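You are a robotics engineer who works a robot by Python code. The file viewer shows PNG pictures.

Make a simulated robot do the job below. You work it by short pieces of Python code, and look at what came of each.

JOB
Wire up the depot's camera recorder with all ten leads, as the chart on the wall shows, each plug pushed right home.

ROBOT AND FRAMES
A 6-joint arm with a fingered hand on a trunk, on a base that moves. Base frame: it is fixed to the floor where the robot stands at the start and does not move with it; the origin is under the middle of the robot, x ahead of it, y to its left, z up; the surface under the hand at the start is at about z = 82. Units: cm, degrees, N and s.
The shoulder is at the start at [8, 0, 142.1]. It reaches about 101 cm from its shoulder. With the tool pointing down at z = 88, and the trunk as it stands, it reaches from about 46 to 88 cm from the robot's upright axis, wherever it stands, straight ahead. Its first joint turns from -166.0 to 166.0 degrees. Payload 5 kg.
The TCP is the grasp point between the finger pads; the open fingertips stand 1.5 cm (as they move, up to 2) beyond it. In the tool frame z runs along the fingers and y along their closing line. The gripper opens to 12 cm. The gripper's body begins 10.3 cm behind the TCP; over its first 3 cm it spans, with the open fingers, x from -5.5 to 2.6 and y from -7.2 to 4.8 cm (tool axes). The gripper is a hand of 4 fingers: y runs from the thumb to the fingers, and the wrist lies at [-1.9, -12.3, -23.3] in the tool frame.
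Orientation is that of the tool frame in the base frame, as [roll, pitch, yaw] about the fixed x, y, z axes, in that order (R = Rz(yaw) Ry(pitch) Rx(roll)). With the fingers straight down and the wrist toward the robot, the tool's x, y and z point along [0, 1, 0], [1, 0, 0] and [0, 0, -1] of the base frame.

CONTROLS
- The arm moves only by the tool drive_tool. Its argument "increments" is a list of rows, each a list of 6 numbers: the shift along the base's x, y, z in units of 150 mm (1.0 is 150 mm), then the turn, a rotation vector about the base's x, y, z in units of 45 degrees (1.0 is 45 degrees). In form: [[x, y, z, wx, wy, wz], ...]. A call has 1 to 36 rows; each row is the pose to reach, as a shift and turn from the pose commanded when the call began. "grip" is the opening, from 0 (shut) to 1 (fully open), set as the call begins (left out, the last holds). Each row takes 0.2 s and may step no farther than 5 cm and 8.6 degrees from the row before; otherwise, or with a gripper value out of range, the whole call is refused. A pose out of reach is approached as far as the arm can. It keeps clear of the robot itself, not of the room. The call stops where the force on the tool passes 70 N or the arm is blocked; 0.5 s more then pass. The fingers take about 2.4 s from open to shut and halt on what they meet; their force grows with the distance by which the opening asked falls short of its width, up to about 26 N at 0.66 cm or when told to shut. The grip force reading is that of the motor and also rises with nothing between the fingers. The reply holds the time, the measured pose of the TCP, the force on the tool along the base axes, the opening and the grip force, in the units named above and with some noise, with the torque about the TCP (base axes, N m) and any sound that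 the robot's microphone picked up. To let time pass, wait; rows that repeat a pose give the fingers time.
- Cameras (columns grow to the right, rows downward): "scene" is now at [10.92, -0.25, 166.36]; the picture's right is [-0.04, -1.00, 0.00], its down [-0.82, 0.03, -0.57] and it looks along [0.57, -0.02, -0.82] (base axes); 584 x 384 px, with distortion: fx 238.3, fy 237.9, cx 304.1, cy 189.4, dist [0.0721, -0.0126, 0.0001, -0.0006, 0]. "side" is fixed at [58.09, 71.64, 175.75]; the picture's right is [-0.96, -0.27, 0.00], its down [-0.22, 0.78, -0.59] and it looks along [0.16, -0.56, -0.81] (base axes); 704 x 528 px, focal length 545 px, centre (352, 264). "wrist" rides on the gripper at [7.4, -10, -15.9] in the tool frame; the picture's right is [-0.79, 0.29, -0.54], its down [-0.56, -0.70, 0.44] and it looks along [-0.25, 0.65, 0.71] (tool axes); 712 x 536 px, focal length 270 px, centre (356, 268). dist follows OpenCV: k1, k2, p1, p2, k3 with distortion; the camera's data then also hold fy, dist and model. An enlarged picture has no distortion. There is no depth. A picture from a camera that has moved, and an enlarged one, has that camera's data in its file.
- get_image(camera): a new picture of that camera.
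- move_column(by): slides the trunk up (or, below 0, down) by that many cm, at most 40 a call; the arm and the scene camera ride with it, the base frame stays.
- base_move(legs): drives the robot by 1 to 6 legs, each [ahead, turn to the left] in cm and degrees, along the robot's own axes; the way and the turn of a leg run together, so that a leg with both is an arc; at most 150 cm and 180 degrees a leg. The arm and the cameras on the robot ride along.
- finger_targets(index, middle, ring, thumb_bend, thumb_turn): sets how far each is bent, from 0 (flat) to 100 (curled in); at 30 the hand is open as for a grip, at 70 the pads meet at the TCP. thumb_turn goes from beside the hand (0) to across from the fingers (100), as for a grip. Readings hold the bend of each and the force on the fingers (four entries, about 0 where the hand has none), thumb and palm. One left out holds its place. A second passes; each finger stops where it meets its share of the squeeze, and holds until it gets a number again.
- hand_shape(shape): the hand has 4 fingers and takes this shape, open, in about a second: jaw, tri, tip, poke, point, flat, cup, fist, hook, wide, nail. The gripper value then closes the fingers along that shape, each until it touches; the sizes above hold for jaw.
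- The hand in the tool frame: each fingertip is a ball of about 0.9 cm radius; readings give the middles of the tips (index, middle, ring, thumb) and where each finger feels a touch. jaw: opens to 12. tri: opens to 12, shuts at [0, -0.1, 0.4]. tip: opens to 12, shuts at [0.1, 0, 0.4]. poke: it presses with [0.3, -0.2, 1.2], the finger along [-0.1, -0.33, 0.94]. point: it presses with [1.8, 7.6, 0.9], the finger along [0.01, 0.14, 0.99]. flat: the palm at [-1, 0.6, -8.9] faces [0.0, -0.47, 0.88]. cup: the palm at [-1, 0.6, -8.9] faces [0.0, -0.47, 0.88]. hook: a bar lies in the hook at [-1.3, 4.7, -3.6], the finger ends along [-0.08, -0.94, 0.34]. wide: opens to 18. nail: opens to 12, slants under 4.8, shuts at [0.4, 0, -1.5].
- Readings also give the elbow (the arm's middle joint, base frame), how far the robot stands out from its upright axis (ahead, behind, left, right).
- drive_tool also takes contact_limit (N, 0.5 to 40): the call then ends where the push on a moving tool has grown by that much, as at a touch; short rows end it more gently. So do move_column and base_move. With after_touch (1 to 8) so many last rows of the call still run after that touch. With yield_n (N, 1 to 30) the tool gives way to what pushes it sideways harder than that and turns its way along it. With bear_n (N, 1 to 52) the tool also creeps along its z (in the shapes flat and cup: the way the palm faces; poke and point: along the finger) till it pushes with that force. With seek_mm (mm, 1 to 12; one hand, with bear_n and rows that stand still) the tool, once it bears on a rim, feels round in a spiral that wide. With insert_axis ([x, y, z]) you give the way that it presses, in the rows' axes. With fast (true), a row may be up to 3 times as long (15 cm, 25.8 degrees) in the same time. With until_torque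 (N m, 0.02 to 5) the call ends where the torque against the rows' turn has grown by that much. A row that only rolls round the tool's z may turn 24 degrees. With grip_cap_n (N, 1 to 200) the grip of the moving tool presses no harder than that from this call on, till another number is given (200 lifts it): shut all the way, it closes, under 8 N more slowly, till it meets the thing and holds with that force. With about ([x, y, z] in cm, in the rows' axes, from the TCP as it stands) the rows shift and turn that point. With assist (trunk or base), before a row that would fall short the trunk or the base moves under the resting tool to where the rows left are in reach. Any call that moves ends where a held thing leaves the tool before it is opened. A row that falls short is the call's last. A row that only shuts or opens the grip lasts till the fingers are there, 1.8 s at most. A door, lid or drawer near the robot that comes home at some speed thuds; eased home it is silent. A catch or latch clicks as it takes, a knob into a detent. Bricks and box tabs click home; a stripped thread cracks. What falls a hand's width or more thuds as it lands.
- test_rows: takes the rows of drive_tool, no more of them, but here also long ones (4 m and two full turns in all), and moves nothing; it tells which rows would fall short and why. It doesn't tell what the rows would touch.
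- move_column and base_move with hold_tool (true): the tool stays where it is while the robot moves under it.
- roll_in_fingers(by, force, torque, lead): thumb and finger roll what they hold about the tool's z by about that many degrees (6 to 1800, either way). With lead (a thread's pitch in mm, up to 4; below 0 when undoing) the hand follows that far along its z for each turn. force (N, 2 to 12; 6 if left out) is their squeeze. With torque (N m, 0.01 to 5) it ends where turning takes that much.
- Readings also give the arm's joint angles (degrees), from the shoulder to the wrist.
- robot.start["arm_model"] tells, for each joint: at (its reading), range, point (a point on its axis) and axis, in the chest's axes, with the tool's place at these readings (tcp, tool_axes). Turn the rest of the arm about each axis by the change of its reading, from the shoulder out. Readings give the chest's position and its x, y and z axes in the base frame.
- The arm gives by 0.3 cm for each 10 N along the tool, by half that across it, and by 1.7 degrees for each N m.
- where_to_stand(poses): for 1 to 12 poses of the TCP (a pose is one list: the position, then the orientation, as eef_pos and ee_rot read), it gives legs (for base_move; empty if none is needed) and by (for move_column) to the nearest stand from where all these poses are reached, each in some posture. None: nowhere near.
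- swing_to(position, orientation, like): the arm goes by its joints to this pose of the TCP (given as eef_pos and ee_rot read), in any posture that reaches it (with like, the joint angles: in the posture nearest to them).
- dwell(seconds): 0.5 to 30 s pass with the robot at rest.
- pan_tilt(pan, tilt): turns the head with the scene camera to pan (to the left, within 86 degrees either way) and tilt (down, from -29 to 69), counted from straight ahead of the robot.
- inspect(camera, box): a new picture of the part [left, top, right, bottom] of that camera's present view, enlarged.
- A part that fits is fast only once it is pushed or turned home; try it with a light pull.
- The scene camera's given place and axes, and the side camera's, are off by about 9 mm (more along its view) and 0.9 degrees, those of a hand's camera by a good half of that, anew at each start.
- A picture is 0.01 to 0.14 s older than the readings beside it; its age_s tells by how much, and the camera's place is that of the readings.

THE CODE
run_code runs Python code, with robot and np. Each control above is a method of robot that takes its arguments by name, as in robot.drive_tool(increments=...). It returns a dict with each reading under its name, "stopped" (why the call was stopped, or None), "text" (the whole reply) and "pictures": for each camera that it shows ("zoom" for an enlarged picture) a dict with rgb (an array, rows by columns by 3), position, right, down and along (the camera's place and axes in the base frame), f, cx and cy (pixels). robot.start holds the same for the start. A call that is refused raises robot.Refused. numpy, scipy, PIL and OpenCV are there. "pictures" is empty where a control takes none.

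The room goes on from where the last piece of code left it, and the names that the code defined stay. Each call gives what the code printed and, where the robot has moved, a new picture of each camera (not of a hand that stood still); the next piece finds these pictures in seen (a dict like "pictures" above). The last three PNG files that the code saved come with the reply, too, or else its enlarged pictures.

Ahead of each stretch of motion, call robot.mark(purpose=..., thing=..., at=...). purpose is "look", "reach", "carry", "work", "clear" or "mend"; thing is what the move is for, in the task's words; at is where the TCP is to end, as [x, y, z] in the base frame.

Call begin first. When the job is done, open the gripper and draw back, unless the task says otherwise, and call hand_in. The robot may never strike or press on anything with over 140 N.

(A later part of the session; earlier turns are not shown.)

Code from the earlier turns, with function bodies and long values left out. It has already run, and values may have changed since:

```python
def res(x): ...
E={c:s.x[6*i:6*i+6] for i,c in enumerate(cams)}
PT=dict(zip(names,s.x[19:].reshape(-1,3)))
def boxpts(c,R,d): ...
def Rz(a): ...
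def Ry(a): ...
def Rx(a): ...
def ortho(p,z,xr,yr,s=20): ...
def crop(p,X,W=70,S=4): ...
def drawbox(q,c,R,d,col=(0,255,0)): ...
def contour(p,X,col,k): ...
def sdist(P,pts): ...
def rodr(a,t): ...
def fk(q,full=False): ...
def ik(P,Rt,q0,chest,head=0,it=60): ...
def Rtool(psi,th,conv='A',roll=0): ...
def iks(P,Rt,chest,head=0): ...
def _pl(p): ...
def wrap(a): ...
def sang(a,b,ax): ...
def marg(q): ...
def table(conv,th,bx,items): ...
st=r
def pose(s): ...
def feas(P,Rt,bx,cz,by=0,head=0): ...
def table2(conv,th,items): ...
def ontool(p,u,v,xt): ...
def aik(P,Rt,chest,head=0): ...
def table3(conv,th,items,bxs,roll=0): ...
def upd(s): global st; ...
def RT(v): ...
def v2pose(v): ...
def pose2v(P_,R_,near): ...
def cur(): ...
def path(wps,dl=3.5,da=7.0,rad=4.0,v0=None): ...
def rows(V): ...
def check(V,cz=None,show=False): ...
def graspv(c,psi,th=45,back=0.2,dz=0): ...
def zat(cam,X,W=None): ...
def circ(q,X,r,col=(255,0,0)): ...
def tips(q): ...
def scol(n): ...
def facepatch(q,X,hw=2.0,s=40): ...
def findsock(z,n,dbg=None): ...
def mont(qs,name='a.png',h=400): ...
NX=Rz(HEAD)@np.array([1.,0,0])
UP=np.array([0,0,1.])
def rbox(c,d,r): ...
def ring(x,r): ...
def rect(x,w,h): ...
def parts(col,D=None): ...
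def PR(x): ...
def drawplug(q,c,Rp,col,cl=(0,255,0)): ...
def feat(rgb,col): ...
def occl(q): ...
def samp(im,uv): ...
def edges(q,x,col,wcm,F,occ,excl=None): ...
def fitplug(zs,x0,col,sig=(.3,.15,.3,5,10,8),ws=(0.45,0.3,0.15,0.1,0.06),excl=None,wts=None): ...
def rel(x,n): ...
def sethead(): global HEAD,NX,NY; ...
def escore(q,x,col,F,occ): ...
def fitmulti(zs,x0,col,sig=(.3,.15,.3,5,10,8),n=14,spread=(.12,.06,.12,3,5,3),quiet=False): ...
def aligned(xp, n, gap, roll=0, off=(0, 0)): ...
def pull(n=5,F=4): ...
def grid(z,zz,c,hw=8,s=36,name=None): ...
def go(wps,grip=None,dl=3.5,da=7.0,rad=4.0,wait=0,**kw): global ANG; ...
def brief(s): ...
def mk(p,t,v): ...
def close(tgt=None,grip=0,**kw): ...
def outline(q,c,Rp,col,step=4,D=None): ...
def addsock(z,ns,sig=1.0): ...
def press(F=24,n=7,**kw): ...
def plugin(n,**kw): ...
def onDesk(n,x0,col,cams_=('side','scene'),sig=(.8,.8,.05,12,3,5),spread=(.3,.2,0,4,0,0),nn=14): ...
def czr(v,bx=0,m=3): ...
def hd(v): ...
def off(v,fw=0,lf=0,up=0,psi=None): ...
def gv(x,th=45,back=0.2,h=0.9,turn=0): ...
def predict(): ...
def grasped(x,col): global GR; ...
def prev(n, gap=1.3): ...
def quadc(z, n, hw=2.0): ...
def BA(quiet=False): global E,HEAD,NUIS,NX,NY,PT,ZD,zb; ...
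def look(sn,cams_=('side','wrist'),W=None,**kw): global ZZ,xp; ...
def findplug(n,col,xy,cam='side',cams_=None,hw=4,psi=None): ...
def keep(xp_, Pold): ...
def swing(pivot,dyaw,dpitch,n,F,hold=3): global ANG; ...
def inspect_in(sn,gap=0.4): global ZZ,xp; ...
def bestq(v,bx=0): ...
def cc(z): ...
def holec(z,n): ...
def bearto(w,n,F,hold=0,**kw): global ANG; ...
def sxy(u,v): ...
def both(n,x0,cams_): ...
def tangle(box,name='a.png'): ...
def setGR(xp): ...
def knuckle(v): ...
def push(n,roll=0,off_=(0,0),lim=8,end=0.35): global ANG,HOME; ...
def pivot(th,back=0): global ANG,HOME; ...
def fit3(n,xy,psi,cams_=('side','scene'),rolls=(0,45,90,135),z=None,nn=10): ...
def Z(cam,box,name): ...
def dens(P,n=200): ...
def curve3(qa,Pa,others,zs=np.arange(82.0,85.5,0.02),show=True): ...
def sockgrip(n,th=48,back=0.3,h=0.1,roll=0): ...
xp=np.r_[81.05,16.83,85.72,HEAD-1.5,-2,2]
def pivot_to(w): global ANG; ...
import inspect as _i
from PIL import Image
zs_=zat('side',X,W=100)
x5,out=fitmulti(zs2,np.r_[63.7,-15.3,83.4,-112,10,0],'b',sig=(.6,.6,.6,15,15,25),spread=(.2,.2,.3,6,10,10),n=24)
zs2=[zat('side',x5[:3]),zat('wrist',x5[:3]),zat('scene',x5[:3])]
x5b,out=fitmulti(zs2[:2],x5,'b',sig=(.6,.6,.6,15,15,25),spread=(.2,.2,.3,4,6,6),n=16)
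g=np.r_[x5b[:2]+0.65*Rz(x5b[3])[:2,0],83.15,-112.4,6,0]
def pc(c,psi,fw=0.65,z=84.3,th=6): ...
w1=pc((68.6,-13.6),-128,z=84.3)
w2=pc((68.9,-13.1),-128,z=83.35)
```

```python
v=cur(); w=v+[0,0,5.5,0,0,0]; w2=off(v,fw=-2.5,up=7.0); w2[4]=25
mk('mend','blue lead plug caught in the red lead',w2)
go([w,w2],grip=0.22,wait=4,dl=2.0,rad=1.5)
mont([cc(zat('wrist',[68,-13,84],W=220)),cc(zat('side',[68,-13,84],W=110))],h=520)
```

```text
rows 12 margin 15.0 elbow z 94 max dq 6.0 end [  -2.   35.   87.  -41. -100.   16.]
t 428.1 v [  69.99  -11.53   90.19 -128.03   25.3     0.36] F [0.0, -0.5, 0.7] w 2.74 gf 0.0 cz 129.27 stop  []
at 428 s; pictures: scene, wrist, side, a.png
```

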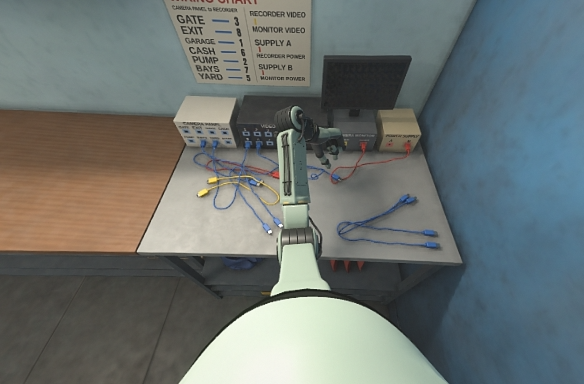

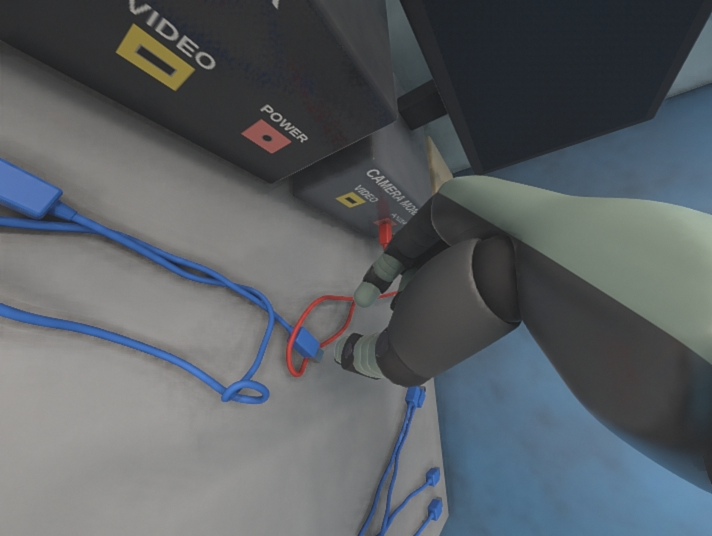

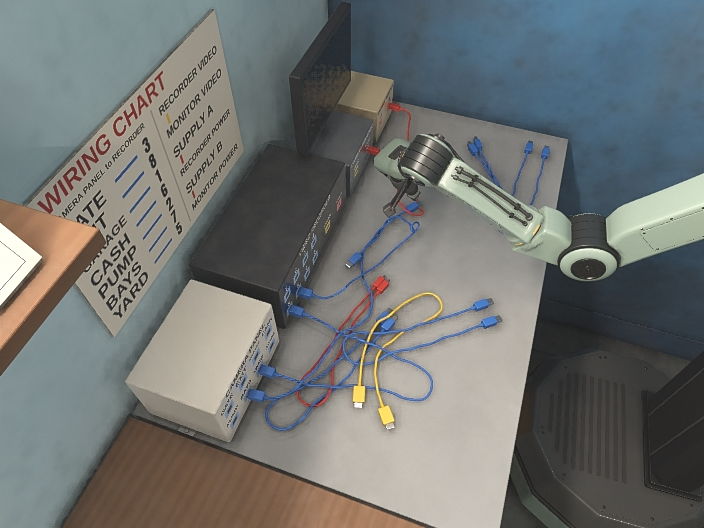

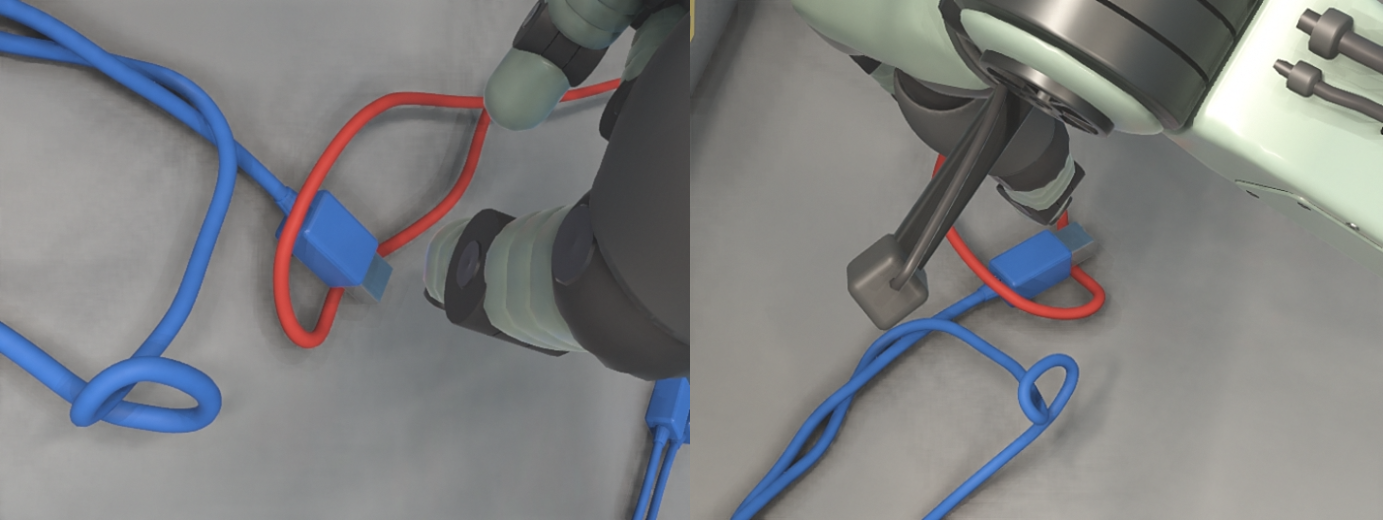

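```python
X=np.array([68.6,-13,83.5])
zw=zat('wrist',X,W=150); zs_=zat('side',X,W=70); zc=zat('scene',X,W=50)
qw,qs,qc=cc(zw),cc(zs_),cc(zc)
Image.fromarray(zw['rgb']).save('/tmp/w.png'); Image.fromarray(zc['rgb']).save('/tmp/s.png')
x5,out=fitmulti([zs_,zw,zc],np.r_[68.3,-13.2,83.2,-130,8,0],'b',sig=(.8,.8,.5,15,15,25),spread=(.4,.4,.2,6,8,10),n=30); mont(out,h=400)
```

```text
plug [  68.34  -13.55   82.73 -130.26    1.94   -5.01] sd [0.01 0.02 0.02 0.55 0.73 0.98] [134, 37, 149] scores [271, 270, 269, 269, 266]
at 428 s; pictures: w.png, s.png, a.png
```

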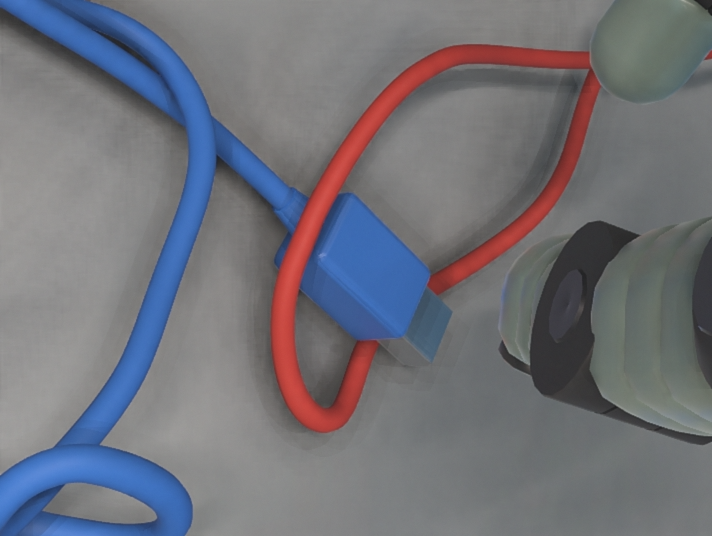

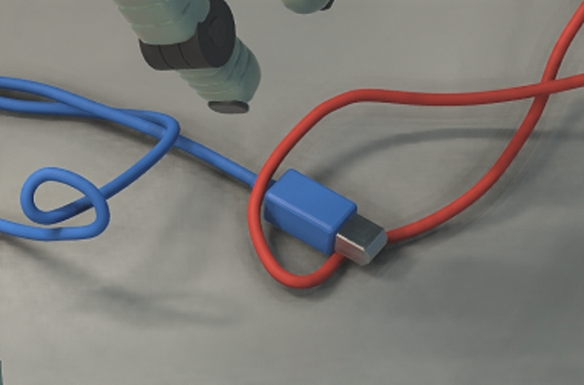

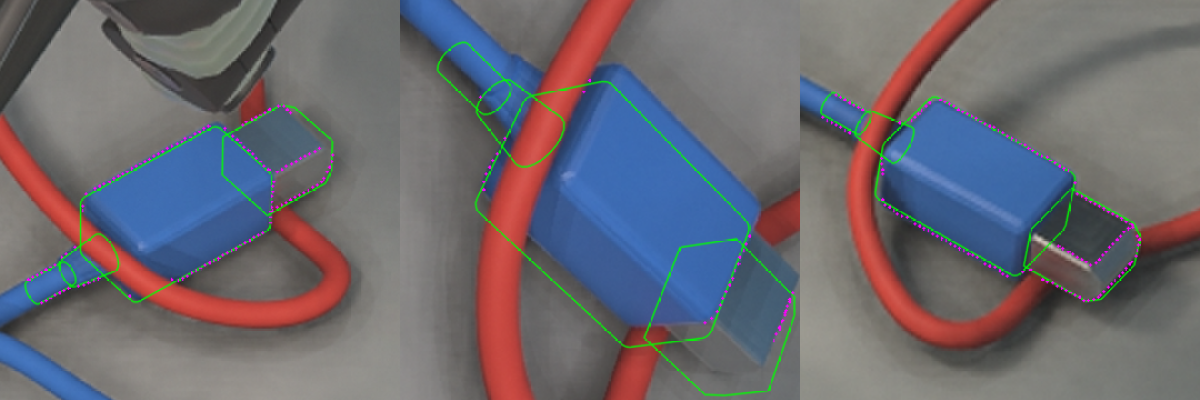

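```python
Image.fromarray(zs_['rgb']).save('/tmp/s.png')
Uw=[(325,421),(295,395),(284,330),(295,265),(325,195),(365,130),(415,75),(470,53),(530,57),(585,61)]
Uc=[(305,283),(275,268),(257,235),(256,195),(272,162),(305,123),(335,101),(360,95),(420,99),(480,97),(540,91),(580,80)]
U3=curve3(qw,Uw,[(qc,Uc)],zs=np.arange(82,88,0.02))
A=Rz(x5[3]).T
print(((U3-x5[:3])@A.T).round(2))
B4w=[(150,30),(190,90),(203,150),(190,220),(165,290),(135,370),(90,430)]
B4c=[(110,104),(150,116),(172,126),(165,147),(140,170),(110,190),(70,210)]
B43=curve3(qw,B4w,[(qc,B4c)],zs=np.arange(82,88,0.02)); print(((B43-x5[:3])@A.T).round(2))
```

```text
(325, 421) [ 66.12 -11.58  83.94] h 1.81 err 0.00
(295, 395) [ 66.48 -11.86  82.92] h 0.79 err 0.00
(284, 330) [ 67.63 -11.69  82.88] h 0.75 err 0.00
(295, 265) [ 68.76 -11.82  83.08] h 0.95 err 0.01
(325, 195) [ 69.97 -12.45  83.28] h 1.15 err 0.01
(365, 130) [ 71.15 -13.39  83.48] h 1.35 err 0.01
(415, 75) [ 72.22 -14.69  83.7 ] h 1.57 err 0.02
(470, 53) [ 72.81 -17.24  83.12] h 0.99 err 0.00
(530, 57) [ 72.79 -19.57  83.06] h 0.93 err 0.01
(585, 61) [ 72.7  -21.44  83.38] h 1.25 err 0.02
[[-0.06 -2.97  1.21]
 [-0.08 -2.51  0.19]
 [-0.96 -1.74  0.15]
 [-1.59 -0.8   0.35]
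 [-1.89  0.53  0.55]
 [-1.93  2.04  0.75]
 [-1.63  3.69  0.97]
 [-0.07  5.79  0.39]
 [ 1.73  7.29  0.33]
 [ 3.21  8.43  0.65]]
(150, 30) [73.11 -9.47 82.12] h -0.01 err 0.30
(190, 90) [71.91 -9.24 83.44] h 1.31 err 0.21
(203, 150) [70.83 -8.39 84.76] h 2.63 err 0.00
(190, 220) [69.76 -8.62 84.14] h 2.01 err 0.01
(165, 290) [68.76 -7.85 84.48] h 2.35 err 0.01
(135, 370) [67.75 -6.97 84.92] h 2.79 err 0.01
(90, 430) [67.11 -6.15 85.04] h 2.91 err 0.01
[[-6.2   1.   -0.61]
 [-5.59 -0.06  0.71]
 [-5.54 -1.44  2.03]
 [-4.68 -2.1   1.41]
 [-4.62 -3.36  1.75]
 [-4.64 -4.7   2.19]
 [-4.85 -5.72  2.31]]
at 428 s; pictures: s.png
```

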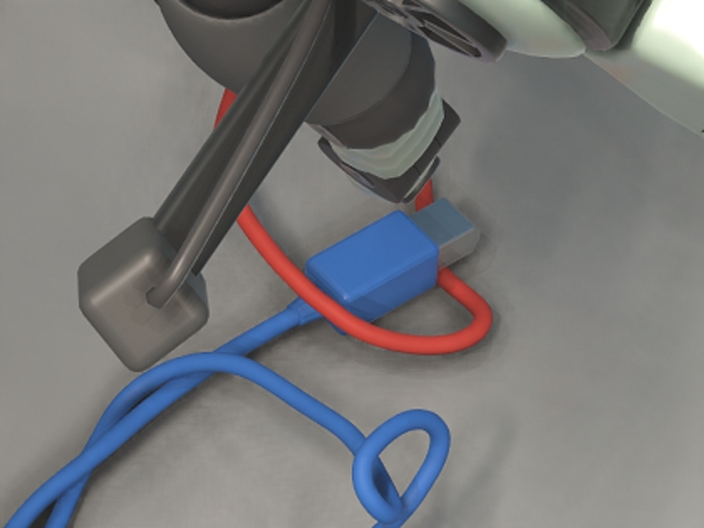

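```python
Us=[(228,95),(221,130),(228,175),(243,212),(265,245),(300,285),(350,325),(400,343),(450,345),(485,325)]
U3b=curve3(qc,Uc[1:9],[(qs,Us)],zs=np.arange(82,88,0.02)); print(((U3b-x5[:3])@A.T).round(2))
```

```text
(275, 268) [ 65.53 -12.11  83.28] h 1.15 err 0.00
(257, 235) [ 67.38 -11.75  82.66] h 0.53 err 0.01
(256, 195) [ 68.77 -11.82  83.04] h 0.91 err 0.01
(272, 162) [ 69.94 -12.44  83.32] h 1.19 err 0.01
(305, 123) [ 71.32 -13.65  83.66] h 1.53 err 0.01
(335, 101) [ 72.02 -14.7   83.94] h 1.81 err 0.01
(360, 95) [ 72.35 -15.6   83.84] h 1.71 err 0.00
(420, 99) [ 72.66 -17.76  83.2 ] h 1.07 err 0.05
[[ 0.72 -3.08  0.55]
 [-0.75 -1.89 -0.07]
 [-1.6  -0.79  0.31]
 [-1.88  0.5   0.59]
 [-1.85  2.34  0.93]
 [-1.49  3.55  1.21]
 [-1.02  4.38  1.11]
 [ 0.43  6.02  0.47]]
at 428 s; pictures: none, as the robot has not moved
```

```python
g=np.array([71.85,-14.45,83.55,-64,8,0])
mk('mend','red lead lying round the blue plug',g)
go([g+[-0.3,0.5,4.0,-5,2,0],g+[0,0,1.8,0,0,0]],grip=0.17,rad=1.5)
zw=zat('wrist',g[:3],W=150); qw=cc(zw); qs=cc(zat('side',g[:3],W=70))
for q in (qw,qs): circ(q,g[:3]+[0,0,0.25],0.1,(0,255,0))
mont([qw,qs],h=500)
```

```text
rows 12 margin 16.4 elbow z 95 max dq 7.0 end [ 20.  30.  89.  21. -87. -43.]
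t 431.0 v [ 71.8  -14.34  85.39 -63.91   7.5   -0.1 ] F [-0.1, 0.0, 0.6] w 1.91 gf 0.0 cz 129.27 stop  []
at 431 s; pictures: scene, wrist, side, a.png
```

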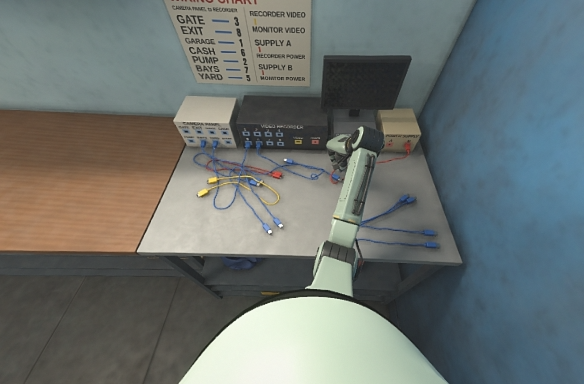

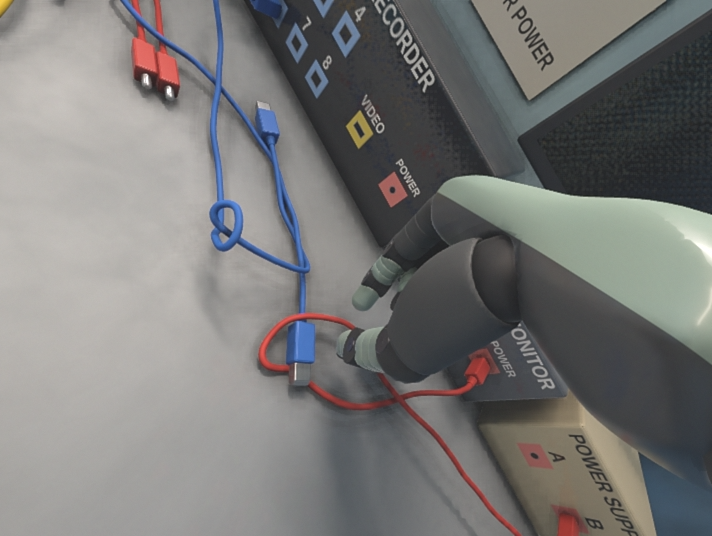

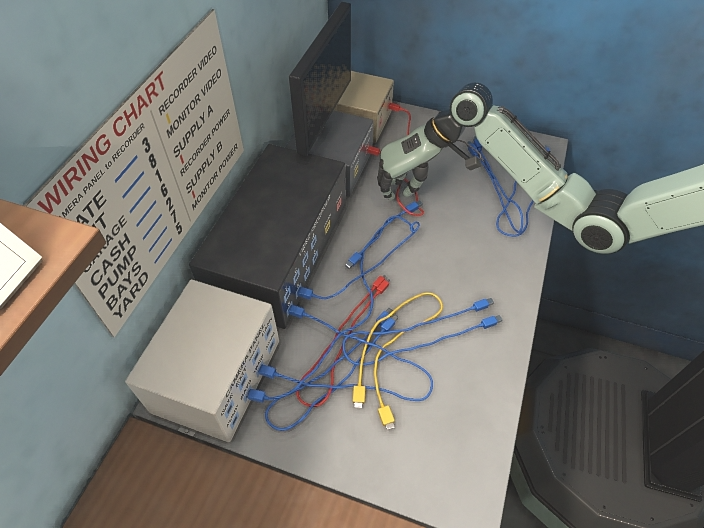

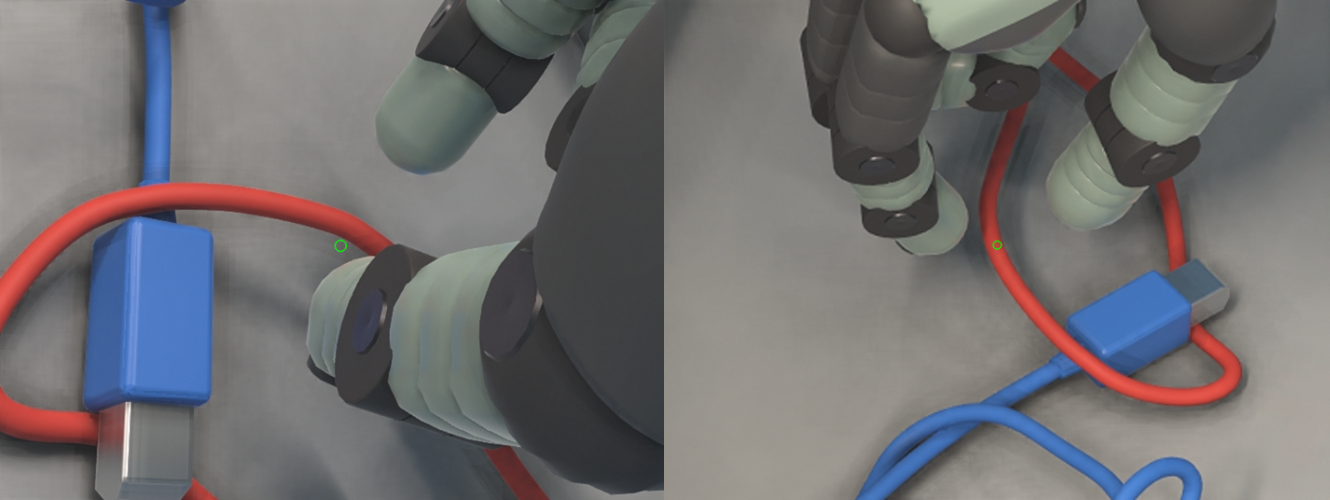

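```python
g2=off(g,lf=0.15,up=0.15)
go([g2],contact_limit=3)
close()
w1=g2+[-0.3,-0.3,2.6,0,0,0]; w2=g2+[-2.3,-3.0,3.2,0,0,0]
mk('mend','red lead lying round the blue plug',w2)
go([w1,w2],dl=1.2,rad=1.2,contact_limit=4)
mont([cc(zat('wrist',[68,-14,84],W=220)),cc(zat('side',[68,-14,84],W=110))],h=520)
```

```text
rows 1 margin 30.5 elbow z 96 max dq 0 end [ 20.  30.  87.  21. -85. -44.]
t 432.2 v [ 71.96 -14.41  83.63 -64.     8.2   -0.  ] F [0.3, -1.4, 0.1] w 1.91 gf 0.1 cz 129.27 stop  []
t 433.5 v [ 71.94 -14.43  83.63 -64.     8.2   -0.  ] F [-0.7, -0.2, 0.3] w 0.0 gf 23.2 cz 129.27 stop  ['mean force: [0.02, -0.09, 0.06]']
[0.1, 0.0, 0.0, 0.0, 0.0, 0.0] [0.32, 0.93, 0.57] [0.03, -0.87, 0.54]
rows 7 margin 24.1 elbow z 96 max dq 2.0 end [ 23.  30.  92.  23. -91. -45.]
t 436.5 v [ 69.86 -17.6   87.09 -63.99   8.2    0.1 ] F [0.3, 0.2, 0.4] w 0.0 gf 26.1 cz 129.27 stop  []
at 436 s; pictures: scene, wrist, side, a.png
```

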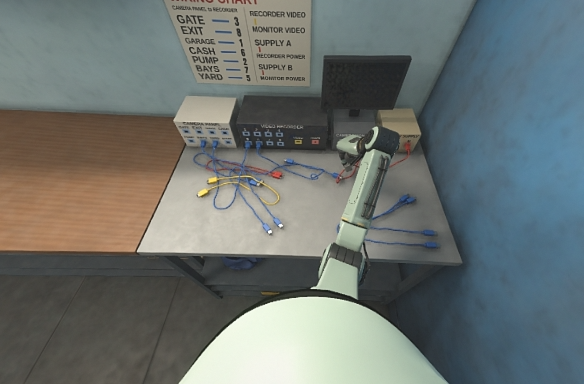

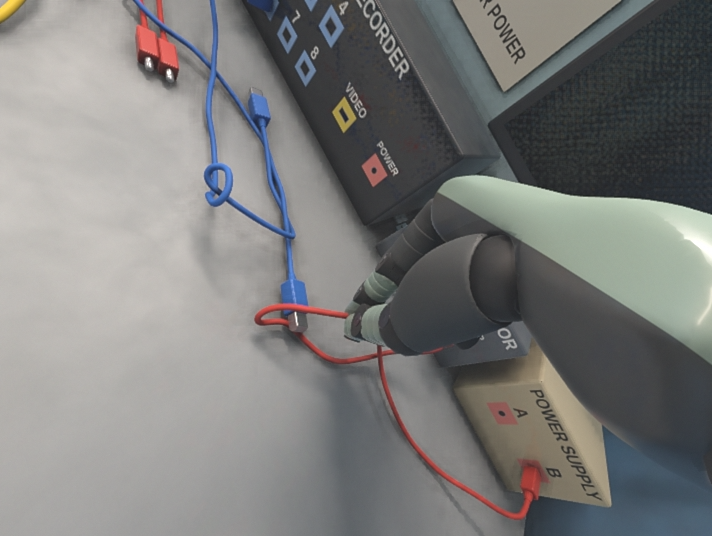

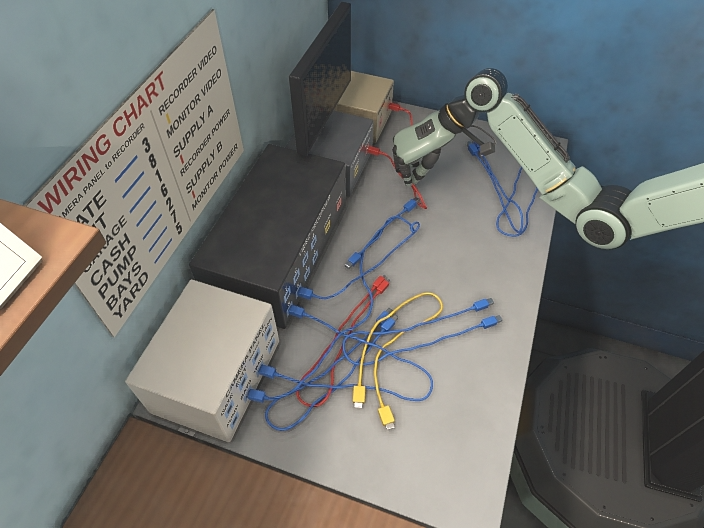

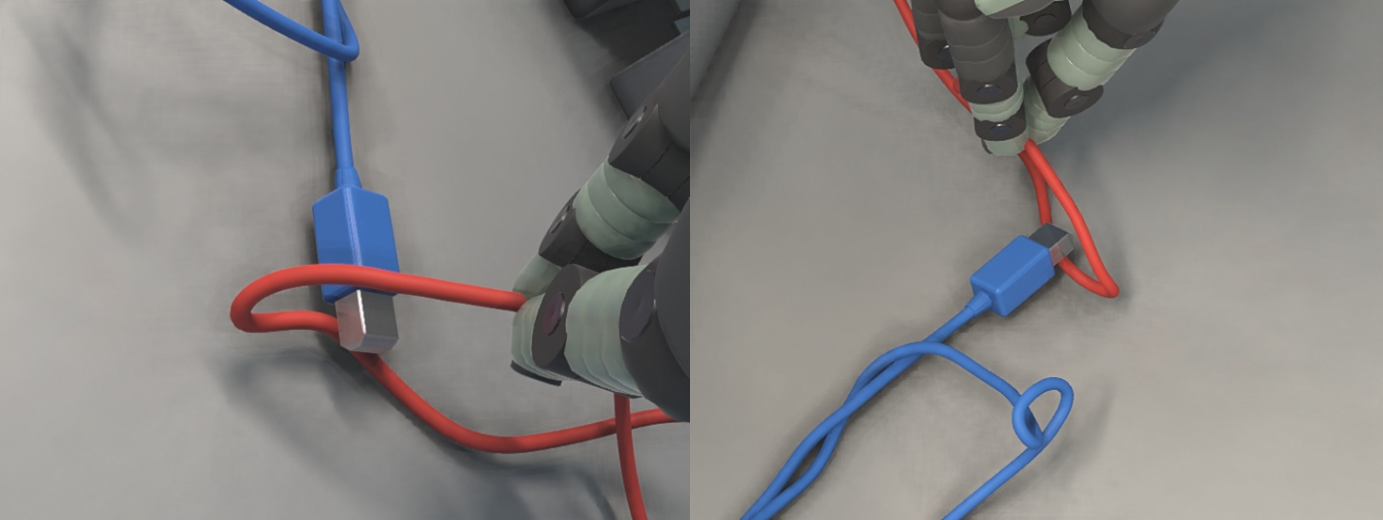

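```python
v=cur(); w1=np.r_[67.0,-21.5,85.3,-60,8,0]; w2=np.r_[65.0,-29.0,84.0,-50,8,0]
mk('mend','red lead lying round the blue plug',w2)
go([w1,w2],dl=1.8,rad=2.5,contact_limit=4)
```

```text
rows 10 margin 19.6 elbow z 96 max dq 4.0 end [ 37.  34.  79.  34. -95. -71.]
t 442.2 v [ 64.87 -28.83  84.01 -50.3    7.7   -0.  ] F [-0.4, 0.6, 0.0] w 0.0 gf 26.4 cz 129.27 stop  []
at 442 s; pictures: scene, wrist, side
```

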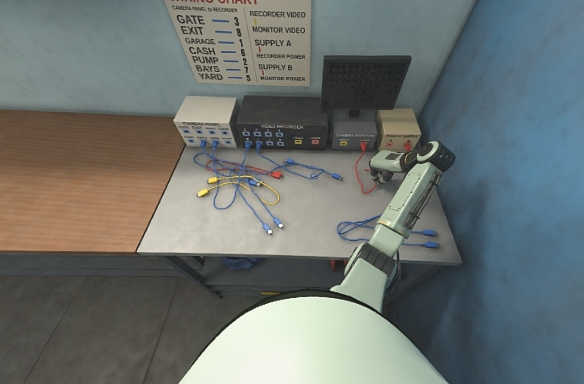

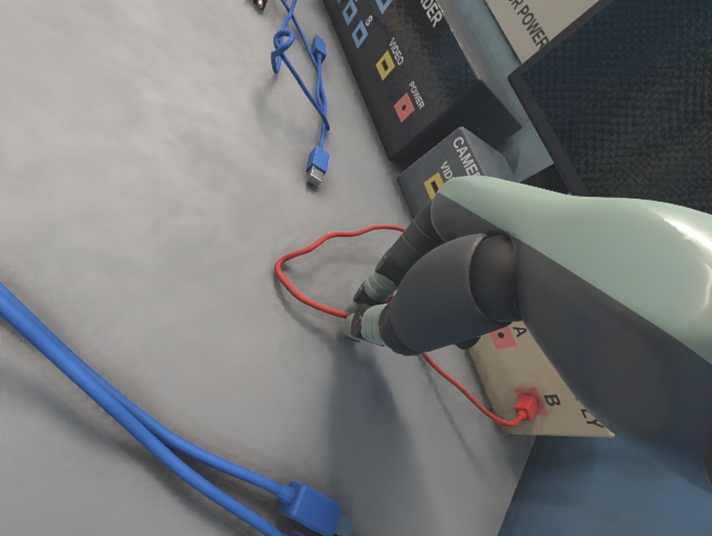

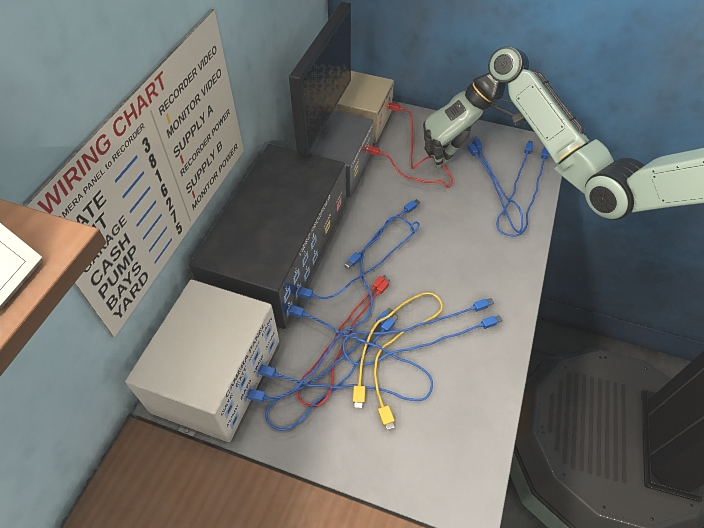

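```python
qs=Z('side',[230,180,510,440],'s.png')
x5,out=fit3('B5a',(68.3,-13.4),-130,cams_=('side','scene'),rolls=(0,45,90,135)); mont(out,h=400)
```

```text
B5a 0 [  68.73  -13.83   82.72 -121.53   -2.46   -4.81] 233.0
B5a 45 [  68.73  -13.86   82.69 -127.82    6.44   74.59] 209.0
B5a 90 [  68.72  -13.86   82.7  -128.1     6.95   73.35] 212.0
B5a 135 [  68.71  -13.82   82.72 -126.33    3.45  172.46] 206.0
at 442 s; pictures: s.png, a.png
```

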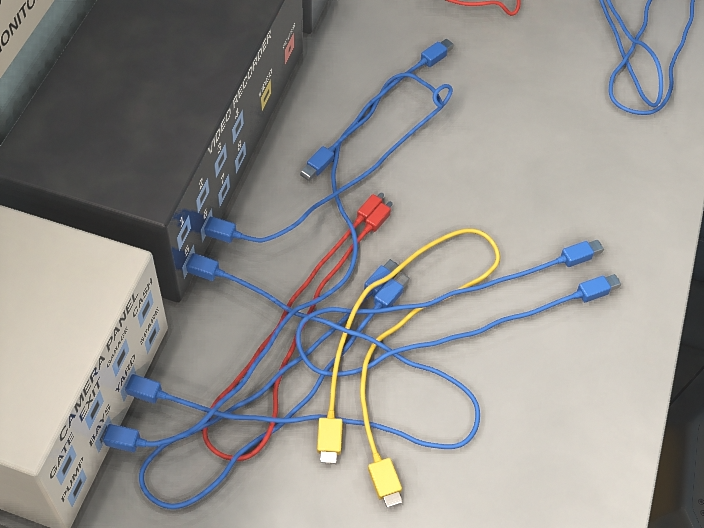

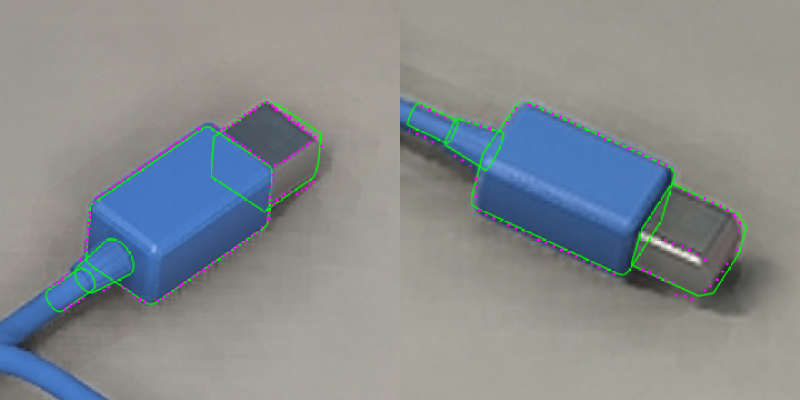

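```python
g=gv(x5,48,0.45,0.97); print(g,czr(g),czr(sockgrip('7')),czr(sockgrip('8')),czr(sockgrip('CASH')))
for w in [(60,-2,96,-60,45,0),(62,14,95,-10,45,0),(72,13,89,-4,48,0)]: print(w,czr(np.array(w,float)))
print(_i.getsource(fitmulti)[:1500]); print(E,NUIS[-3:])
```

```text
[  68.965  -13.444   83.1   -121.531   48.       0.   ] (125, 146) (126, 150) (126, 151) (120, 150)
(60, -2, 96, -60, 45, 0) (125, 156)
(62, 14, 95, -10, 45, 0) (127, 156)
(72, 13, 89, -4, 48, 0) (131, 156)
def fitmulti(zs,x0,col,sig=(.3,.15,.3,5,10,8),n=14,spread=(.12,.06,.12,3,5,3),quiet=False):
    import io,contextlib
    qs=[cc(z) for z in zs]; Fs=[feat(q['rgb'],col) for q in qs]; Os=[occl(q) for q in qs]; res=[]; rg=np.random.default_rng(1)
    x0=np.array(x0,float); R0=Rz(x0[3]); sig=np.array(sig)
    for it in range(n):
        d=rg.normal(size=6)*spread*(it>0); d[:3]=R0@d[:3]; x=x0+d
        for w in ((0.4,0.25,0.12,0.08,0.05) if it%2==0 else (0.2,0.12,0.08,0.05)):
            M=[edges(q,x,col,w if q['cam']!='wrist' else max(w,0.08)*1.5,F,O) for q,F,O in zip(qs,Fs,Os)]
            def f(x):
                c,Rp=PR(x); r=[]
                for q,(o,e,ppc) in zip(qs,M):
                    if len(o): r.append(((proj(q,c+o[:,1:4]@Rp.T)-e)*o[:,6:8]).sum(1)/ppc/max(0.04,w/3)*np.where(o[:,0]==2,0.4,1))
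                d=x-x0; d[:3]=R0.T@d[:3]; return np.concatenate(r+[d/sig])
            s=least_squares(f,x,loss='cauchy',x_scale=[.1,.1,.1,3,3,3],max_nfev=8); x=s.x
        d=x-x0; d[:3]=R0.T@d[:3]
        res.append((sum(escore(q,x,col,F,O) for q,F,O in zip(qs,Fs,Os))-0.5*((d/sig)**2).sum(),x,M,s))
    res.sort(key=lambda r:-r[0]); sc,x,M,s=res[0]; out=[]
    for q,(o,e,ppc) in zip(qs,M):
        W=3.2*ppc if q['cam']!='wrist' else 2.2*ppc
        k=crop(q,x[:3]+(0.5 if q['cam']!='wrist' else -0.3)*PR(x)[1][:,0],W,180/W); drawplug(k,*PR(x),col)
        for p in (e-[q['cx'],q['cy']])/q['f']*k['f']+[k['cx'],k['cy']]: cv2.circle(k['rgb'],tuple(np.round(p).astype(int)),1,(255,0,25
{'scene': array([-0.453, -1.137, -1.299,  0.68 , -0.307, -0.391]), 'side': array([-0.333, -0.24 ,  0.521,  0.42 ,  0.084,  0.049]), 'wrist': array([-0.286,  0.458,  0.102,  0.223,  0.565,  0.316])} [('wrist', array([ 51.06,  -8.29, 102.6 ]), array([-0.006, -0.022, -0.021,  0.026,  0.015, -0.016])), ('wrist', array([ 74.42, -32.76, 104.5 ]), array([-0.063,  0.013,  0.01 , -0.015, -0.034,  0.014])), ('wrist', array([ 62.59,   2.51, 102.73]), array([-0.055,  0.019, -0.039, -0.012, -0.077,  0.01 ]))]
at 442 s; pictures: none, as the robot has not moved
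```

```python
v=cur(); mk('clear','red lead',v+[0,0,6,0,0,0])
upd(robot.drive_tool(increments=[[0]*6]*2,grip=0.2)); upd(robot.move_column(by=6)); brief(st)
mk('reach','blue lead from BAYS, free plug',g)
pre=off(g,fw=-0.3,up=2.6)
go([np.r_[68,-16,90.5,-110,42,0],pre],grip=0.2,rad=3)
zs2=[zat('wrist',x5[:3]),zat('scene',x5[:3])]
x5b,out=fitmulti(zs2,x5,'b',sig=(.4,.4,.05,8,3,5),spread=(.2,.2,.0,4,0,0),n=12); mont(out,h=400)
```

```text
t 444.7 v [ 65.   -28.76  89.82 -50.4    7.6   -0.  ] F [0.0, 1.0, 0.4] w 2.36 gf 0.1 cz 135.24 stop  []
rows 14 margin 21.1 elbow z 98 max dq 10.0 end [ -7.  33.  64. -57. -88.  19.]
t 448.0 v [  69.16  -13.25   85.86 -121.37   48.5    -0.33] F [-0.4, -0.3, 0.2] w 2.56 gf 0.1 cz 135.24 stop  []
plug [  68.86  -13.79   82.85 -121.9    -0.66    1.11] sd [0.01 0.02 0.01 0.5  0.38 1.24] [110, 42] scores [113, 113, 112, 112, 112]
at 448 s; pictures: scene, wrist, side, a.png
```

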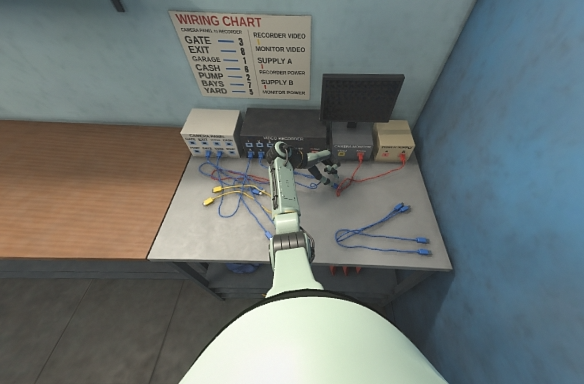

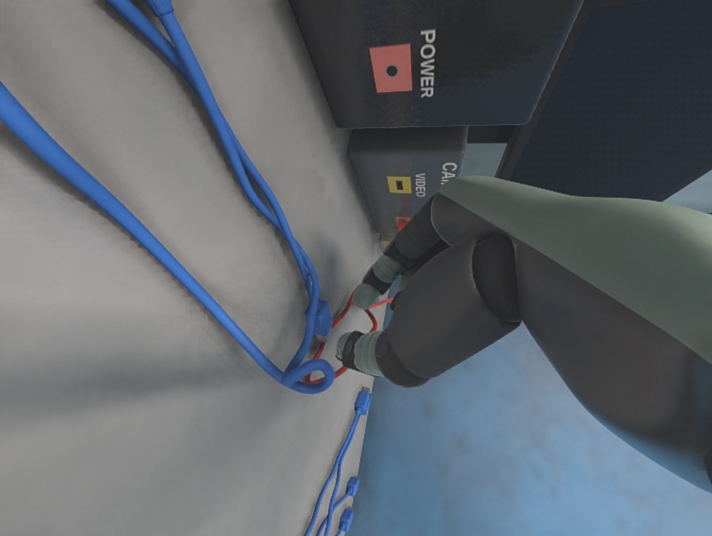

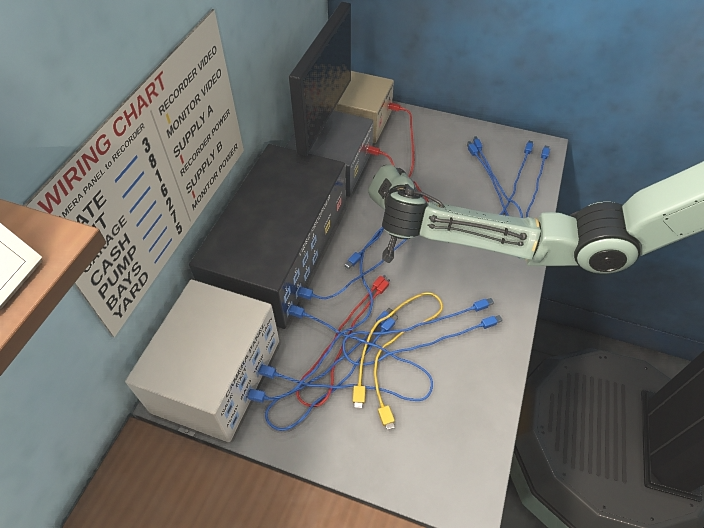

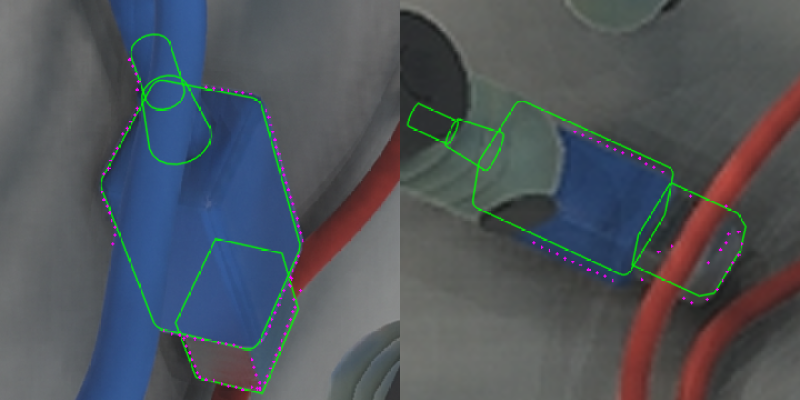

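```python
mont([cc(zat('scene',[67,-15,83],W=50)),cc(zat('wrist',[67,-15,83],W=130))],h=520)
```

```text
at 448 s; pictures: a.png
```

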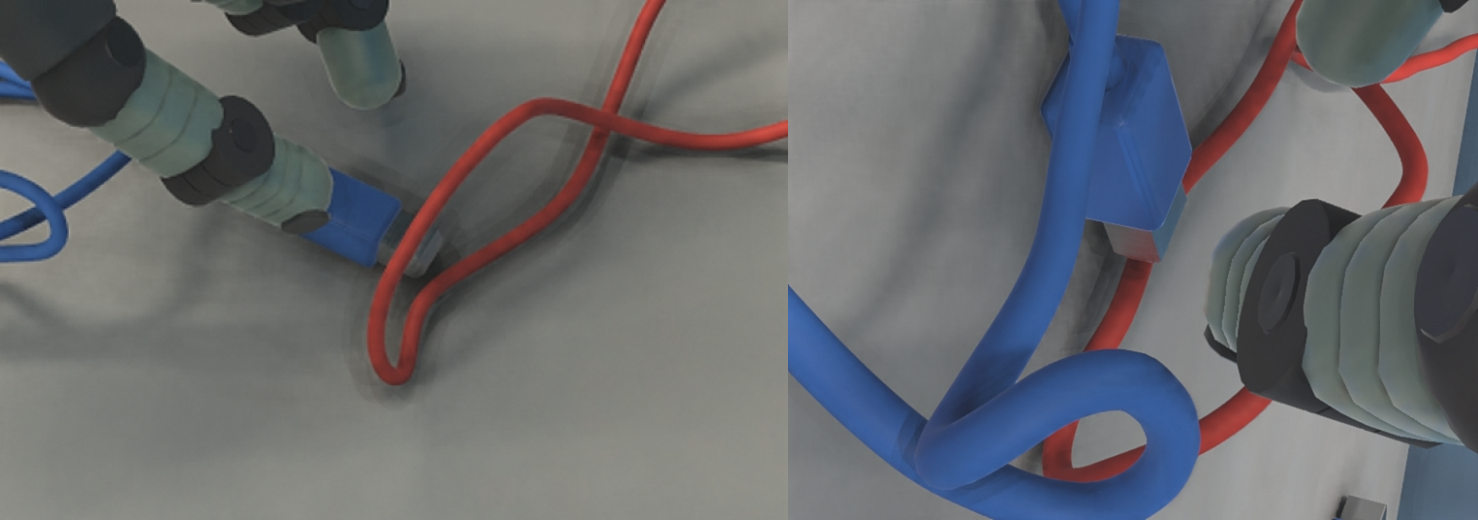

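```python
g=gv(x5b,48,0.45,0.97)
go([g],contact_limit=3); close(); grasped(x5b,'b')
p7=prev('7',1.3); print(p7)
w1=off(g,fw=-2.0,up=2.5); w2=np.r_[65,-8,93,-95,46,0]; w3=np.r_[60,3,96,-50,45,0]; w4=np.r_[64,13.5,94,-8,46,0]; w5=p7+np.r_[-6*NX+2.5*UP,0,0,0]
mk('carry','blue lead BAYS to 7',p7)
go([w1,w2,w3,w4,w5],rad=4)
```

```text
rows 2 margin 28.7 elbow z 103 max dq 2.0 end [ -7.  33.  59. -57. -85.  23.]
t 449.6 v [  68.87  -13.47   83.18 -121.77   47.7    -0.07] F [-0.3, 0.7, -0.2] w 2.56 gf 0.1 cz 135.24 stop  []
t 451.1 v [  68.87  -13.49   83.22 -121.77   47.6    -0.07] F [-0.3, -1.0, 0.0] w 1.36 gf 11.6 cz 135.24 stop  ['mean force: [-0.16, -0.29, 0.34]']
[13.3, 0.0, 0.1, 0.0, 13.1, 0.1] [0.34, 1.44, 0.4] [0.01, -1.47, 0.25]
{'th': np.float64(47.60004345274898), 'a': array([-0.674,  0.   ,  0.738]), 'back': 0.2591720085263106, 'h': np.float64(0.4448725139029648), 'col': 'b'} [  68.77   -13.543   82.789 -119.605   -0.259   -6.821]
[80.48  12.64  86.013 -5.839 47.6    6.758]
rows 22 margin 18.8 elbow z 95 max dq 12.0 end [  -1.   17.   92.   42.  -61. -102.]
t 456.1 v [74.44 12.9  88.53 -5.94 47.57  7.06] F [0.3, 0.3, 0.3] w 1.25 gf 11.1 cz 135.24 stop  []
at 456 s; pictures: scene, wrist, side
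```

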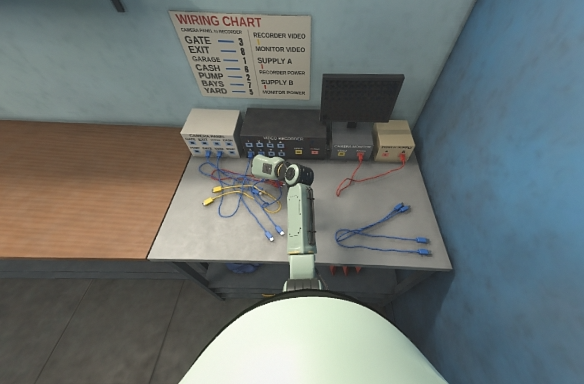

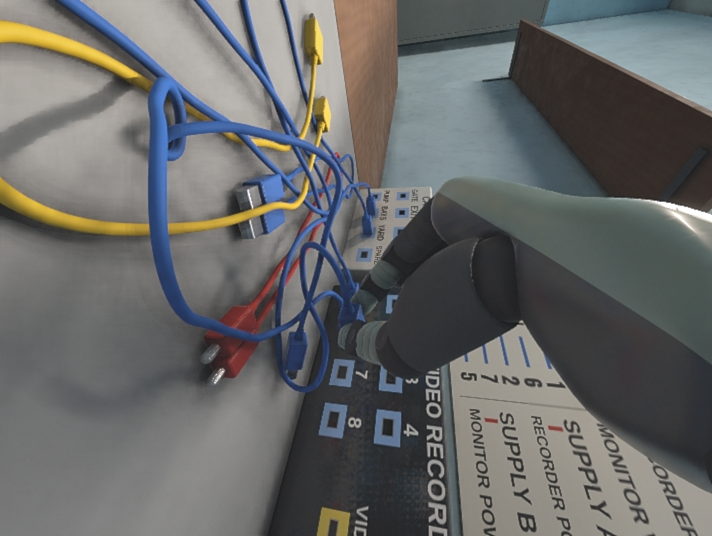

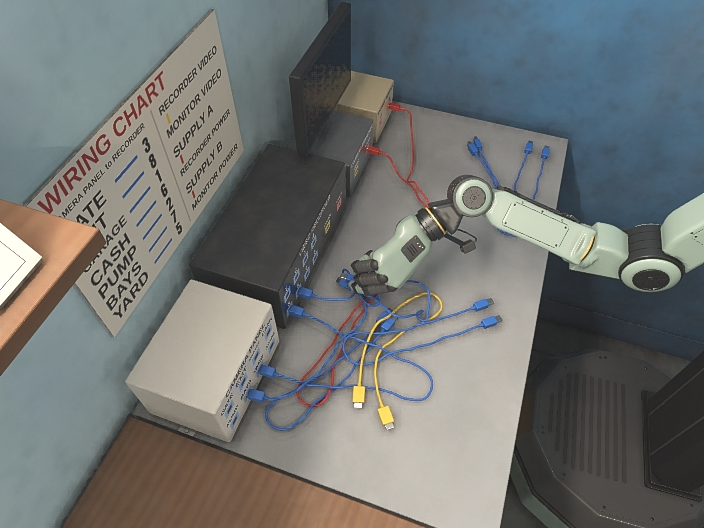

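```python
look('7')
Z('wrist',[230,220,430,410],'w.png'); Z('side',[290,240,450,360],'s.png'); print(st['finger forces'],st['fingertips'])
```

```text
plug [74.62 13.03 88.03 -9.58  0.82 11.33] sd [0.01 0.01 0.01 0.68 0.71 1.02] [74, 45] scores [99, 96, 95, 95, 95]
7 tip rel [-7.29 -0.26  2.49] body front rel [-8.66 -0.12  2.47] ang [-5.9  0.8 11.3]
vs predicted [ 0.04  0.13 -0.1 ] [-4.6  0.8  9.7]
[19.7, 0.0, 0.1, 0.0, 19.8, 0.0] [[0.25, 1.46, 0.4], [-1.08, -0.28, -6.98], [-3.26, -0.46, -7.85], [0.01, -1.47, 0.25]]
at 456 s; pictures: a.png, w.png, s.png
```

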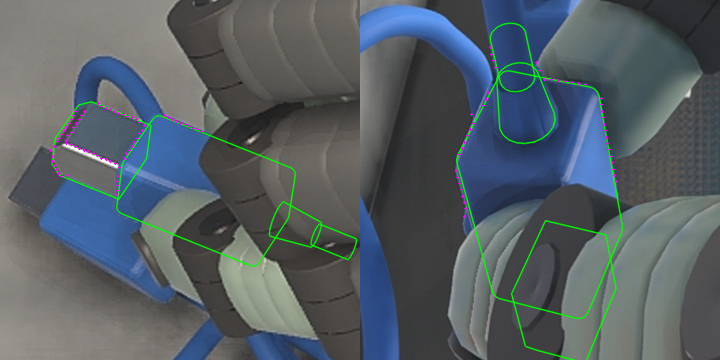

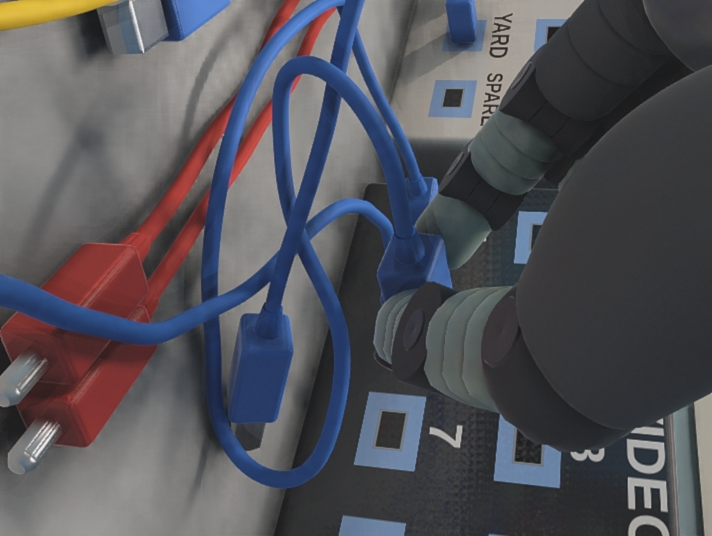

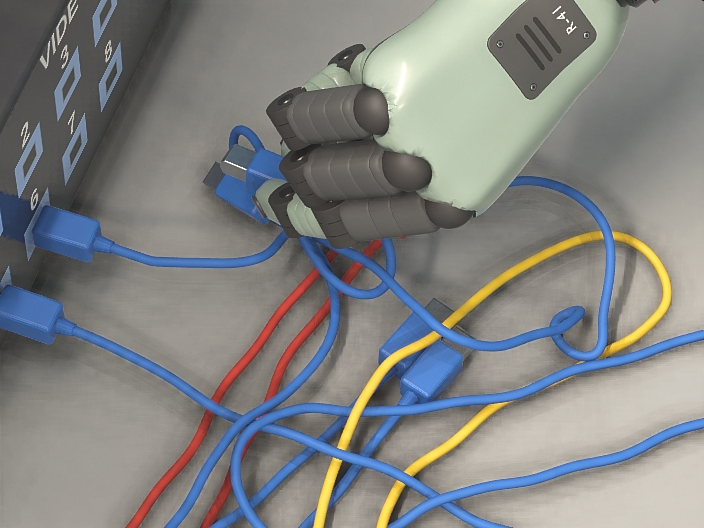

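```python
setGR(xp); a=aligned(xp,'7',1.38+1.0); print(a, knuckle(aligned(xp,'7',0)))
Pold=pose(st); go([a+np.r_[-1.5*NX+0.3*UP,0,0,0],a],dl=2.5,rad=1.5); xk=keep(xp,Pold)
ZZ=[zat('side',xk[:3]+1.5*NX),zat('wrist',xk[:3]+0.6*NX)]
xp,out=fitmulti(ZZ,xk,'b',sig=(.3,.1,.25,4,6,5)); rel(xp,'7')
for k in out: circ(k,PT['7'],0.05,(0,255,0))
mont(out,h=400)
```

```text
in hand [ 0.28  0.06 -0.57] theta_eff 46.3
[80.724 12.565 86.096 -0.138 46.052 -4.195] 0.8634815360325273
rows 5 margin 50.6 elbow z 98 max dq 6.0 end [  -2.   29.   74.   37.  -63. -111.]
t 457.9 v [80.88 12.74 85.99 -0.4  46.26 -4.23] F [-0.7, 0.3, 0.6] w 1.25 gf 11.6 cz 135.24 stop  []
plug [81.04 12.61 85.47 -2.82 -3.67  3.25] sd [0.01 0.01 0.01 0.58 0.59 1.01] [84, 54] scores [128, 128, 128, 128, 127]
7 tip rel [-0.84  0.05 -0.28] body front rel [-2.22  0.03 -0.19] ang [ 0.8 -3.7  3.3]
at 458 s; pictures: scene, wrist, side, a.png
```

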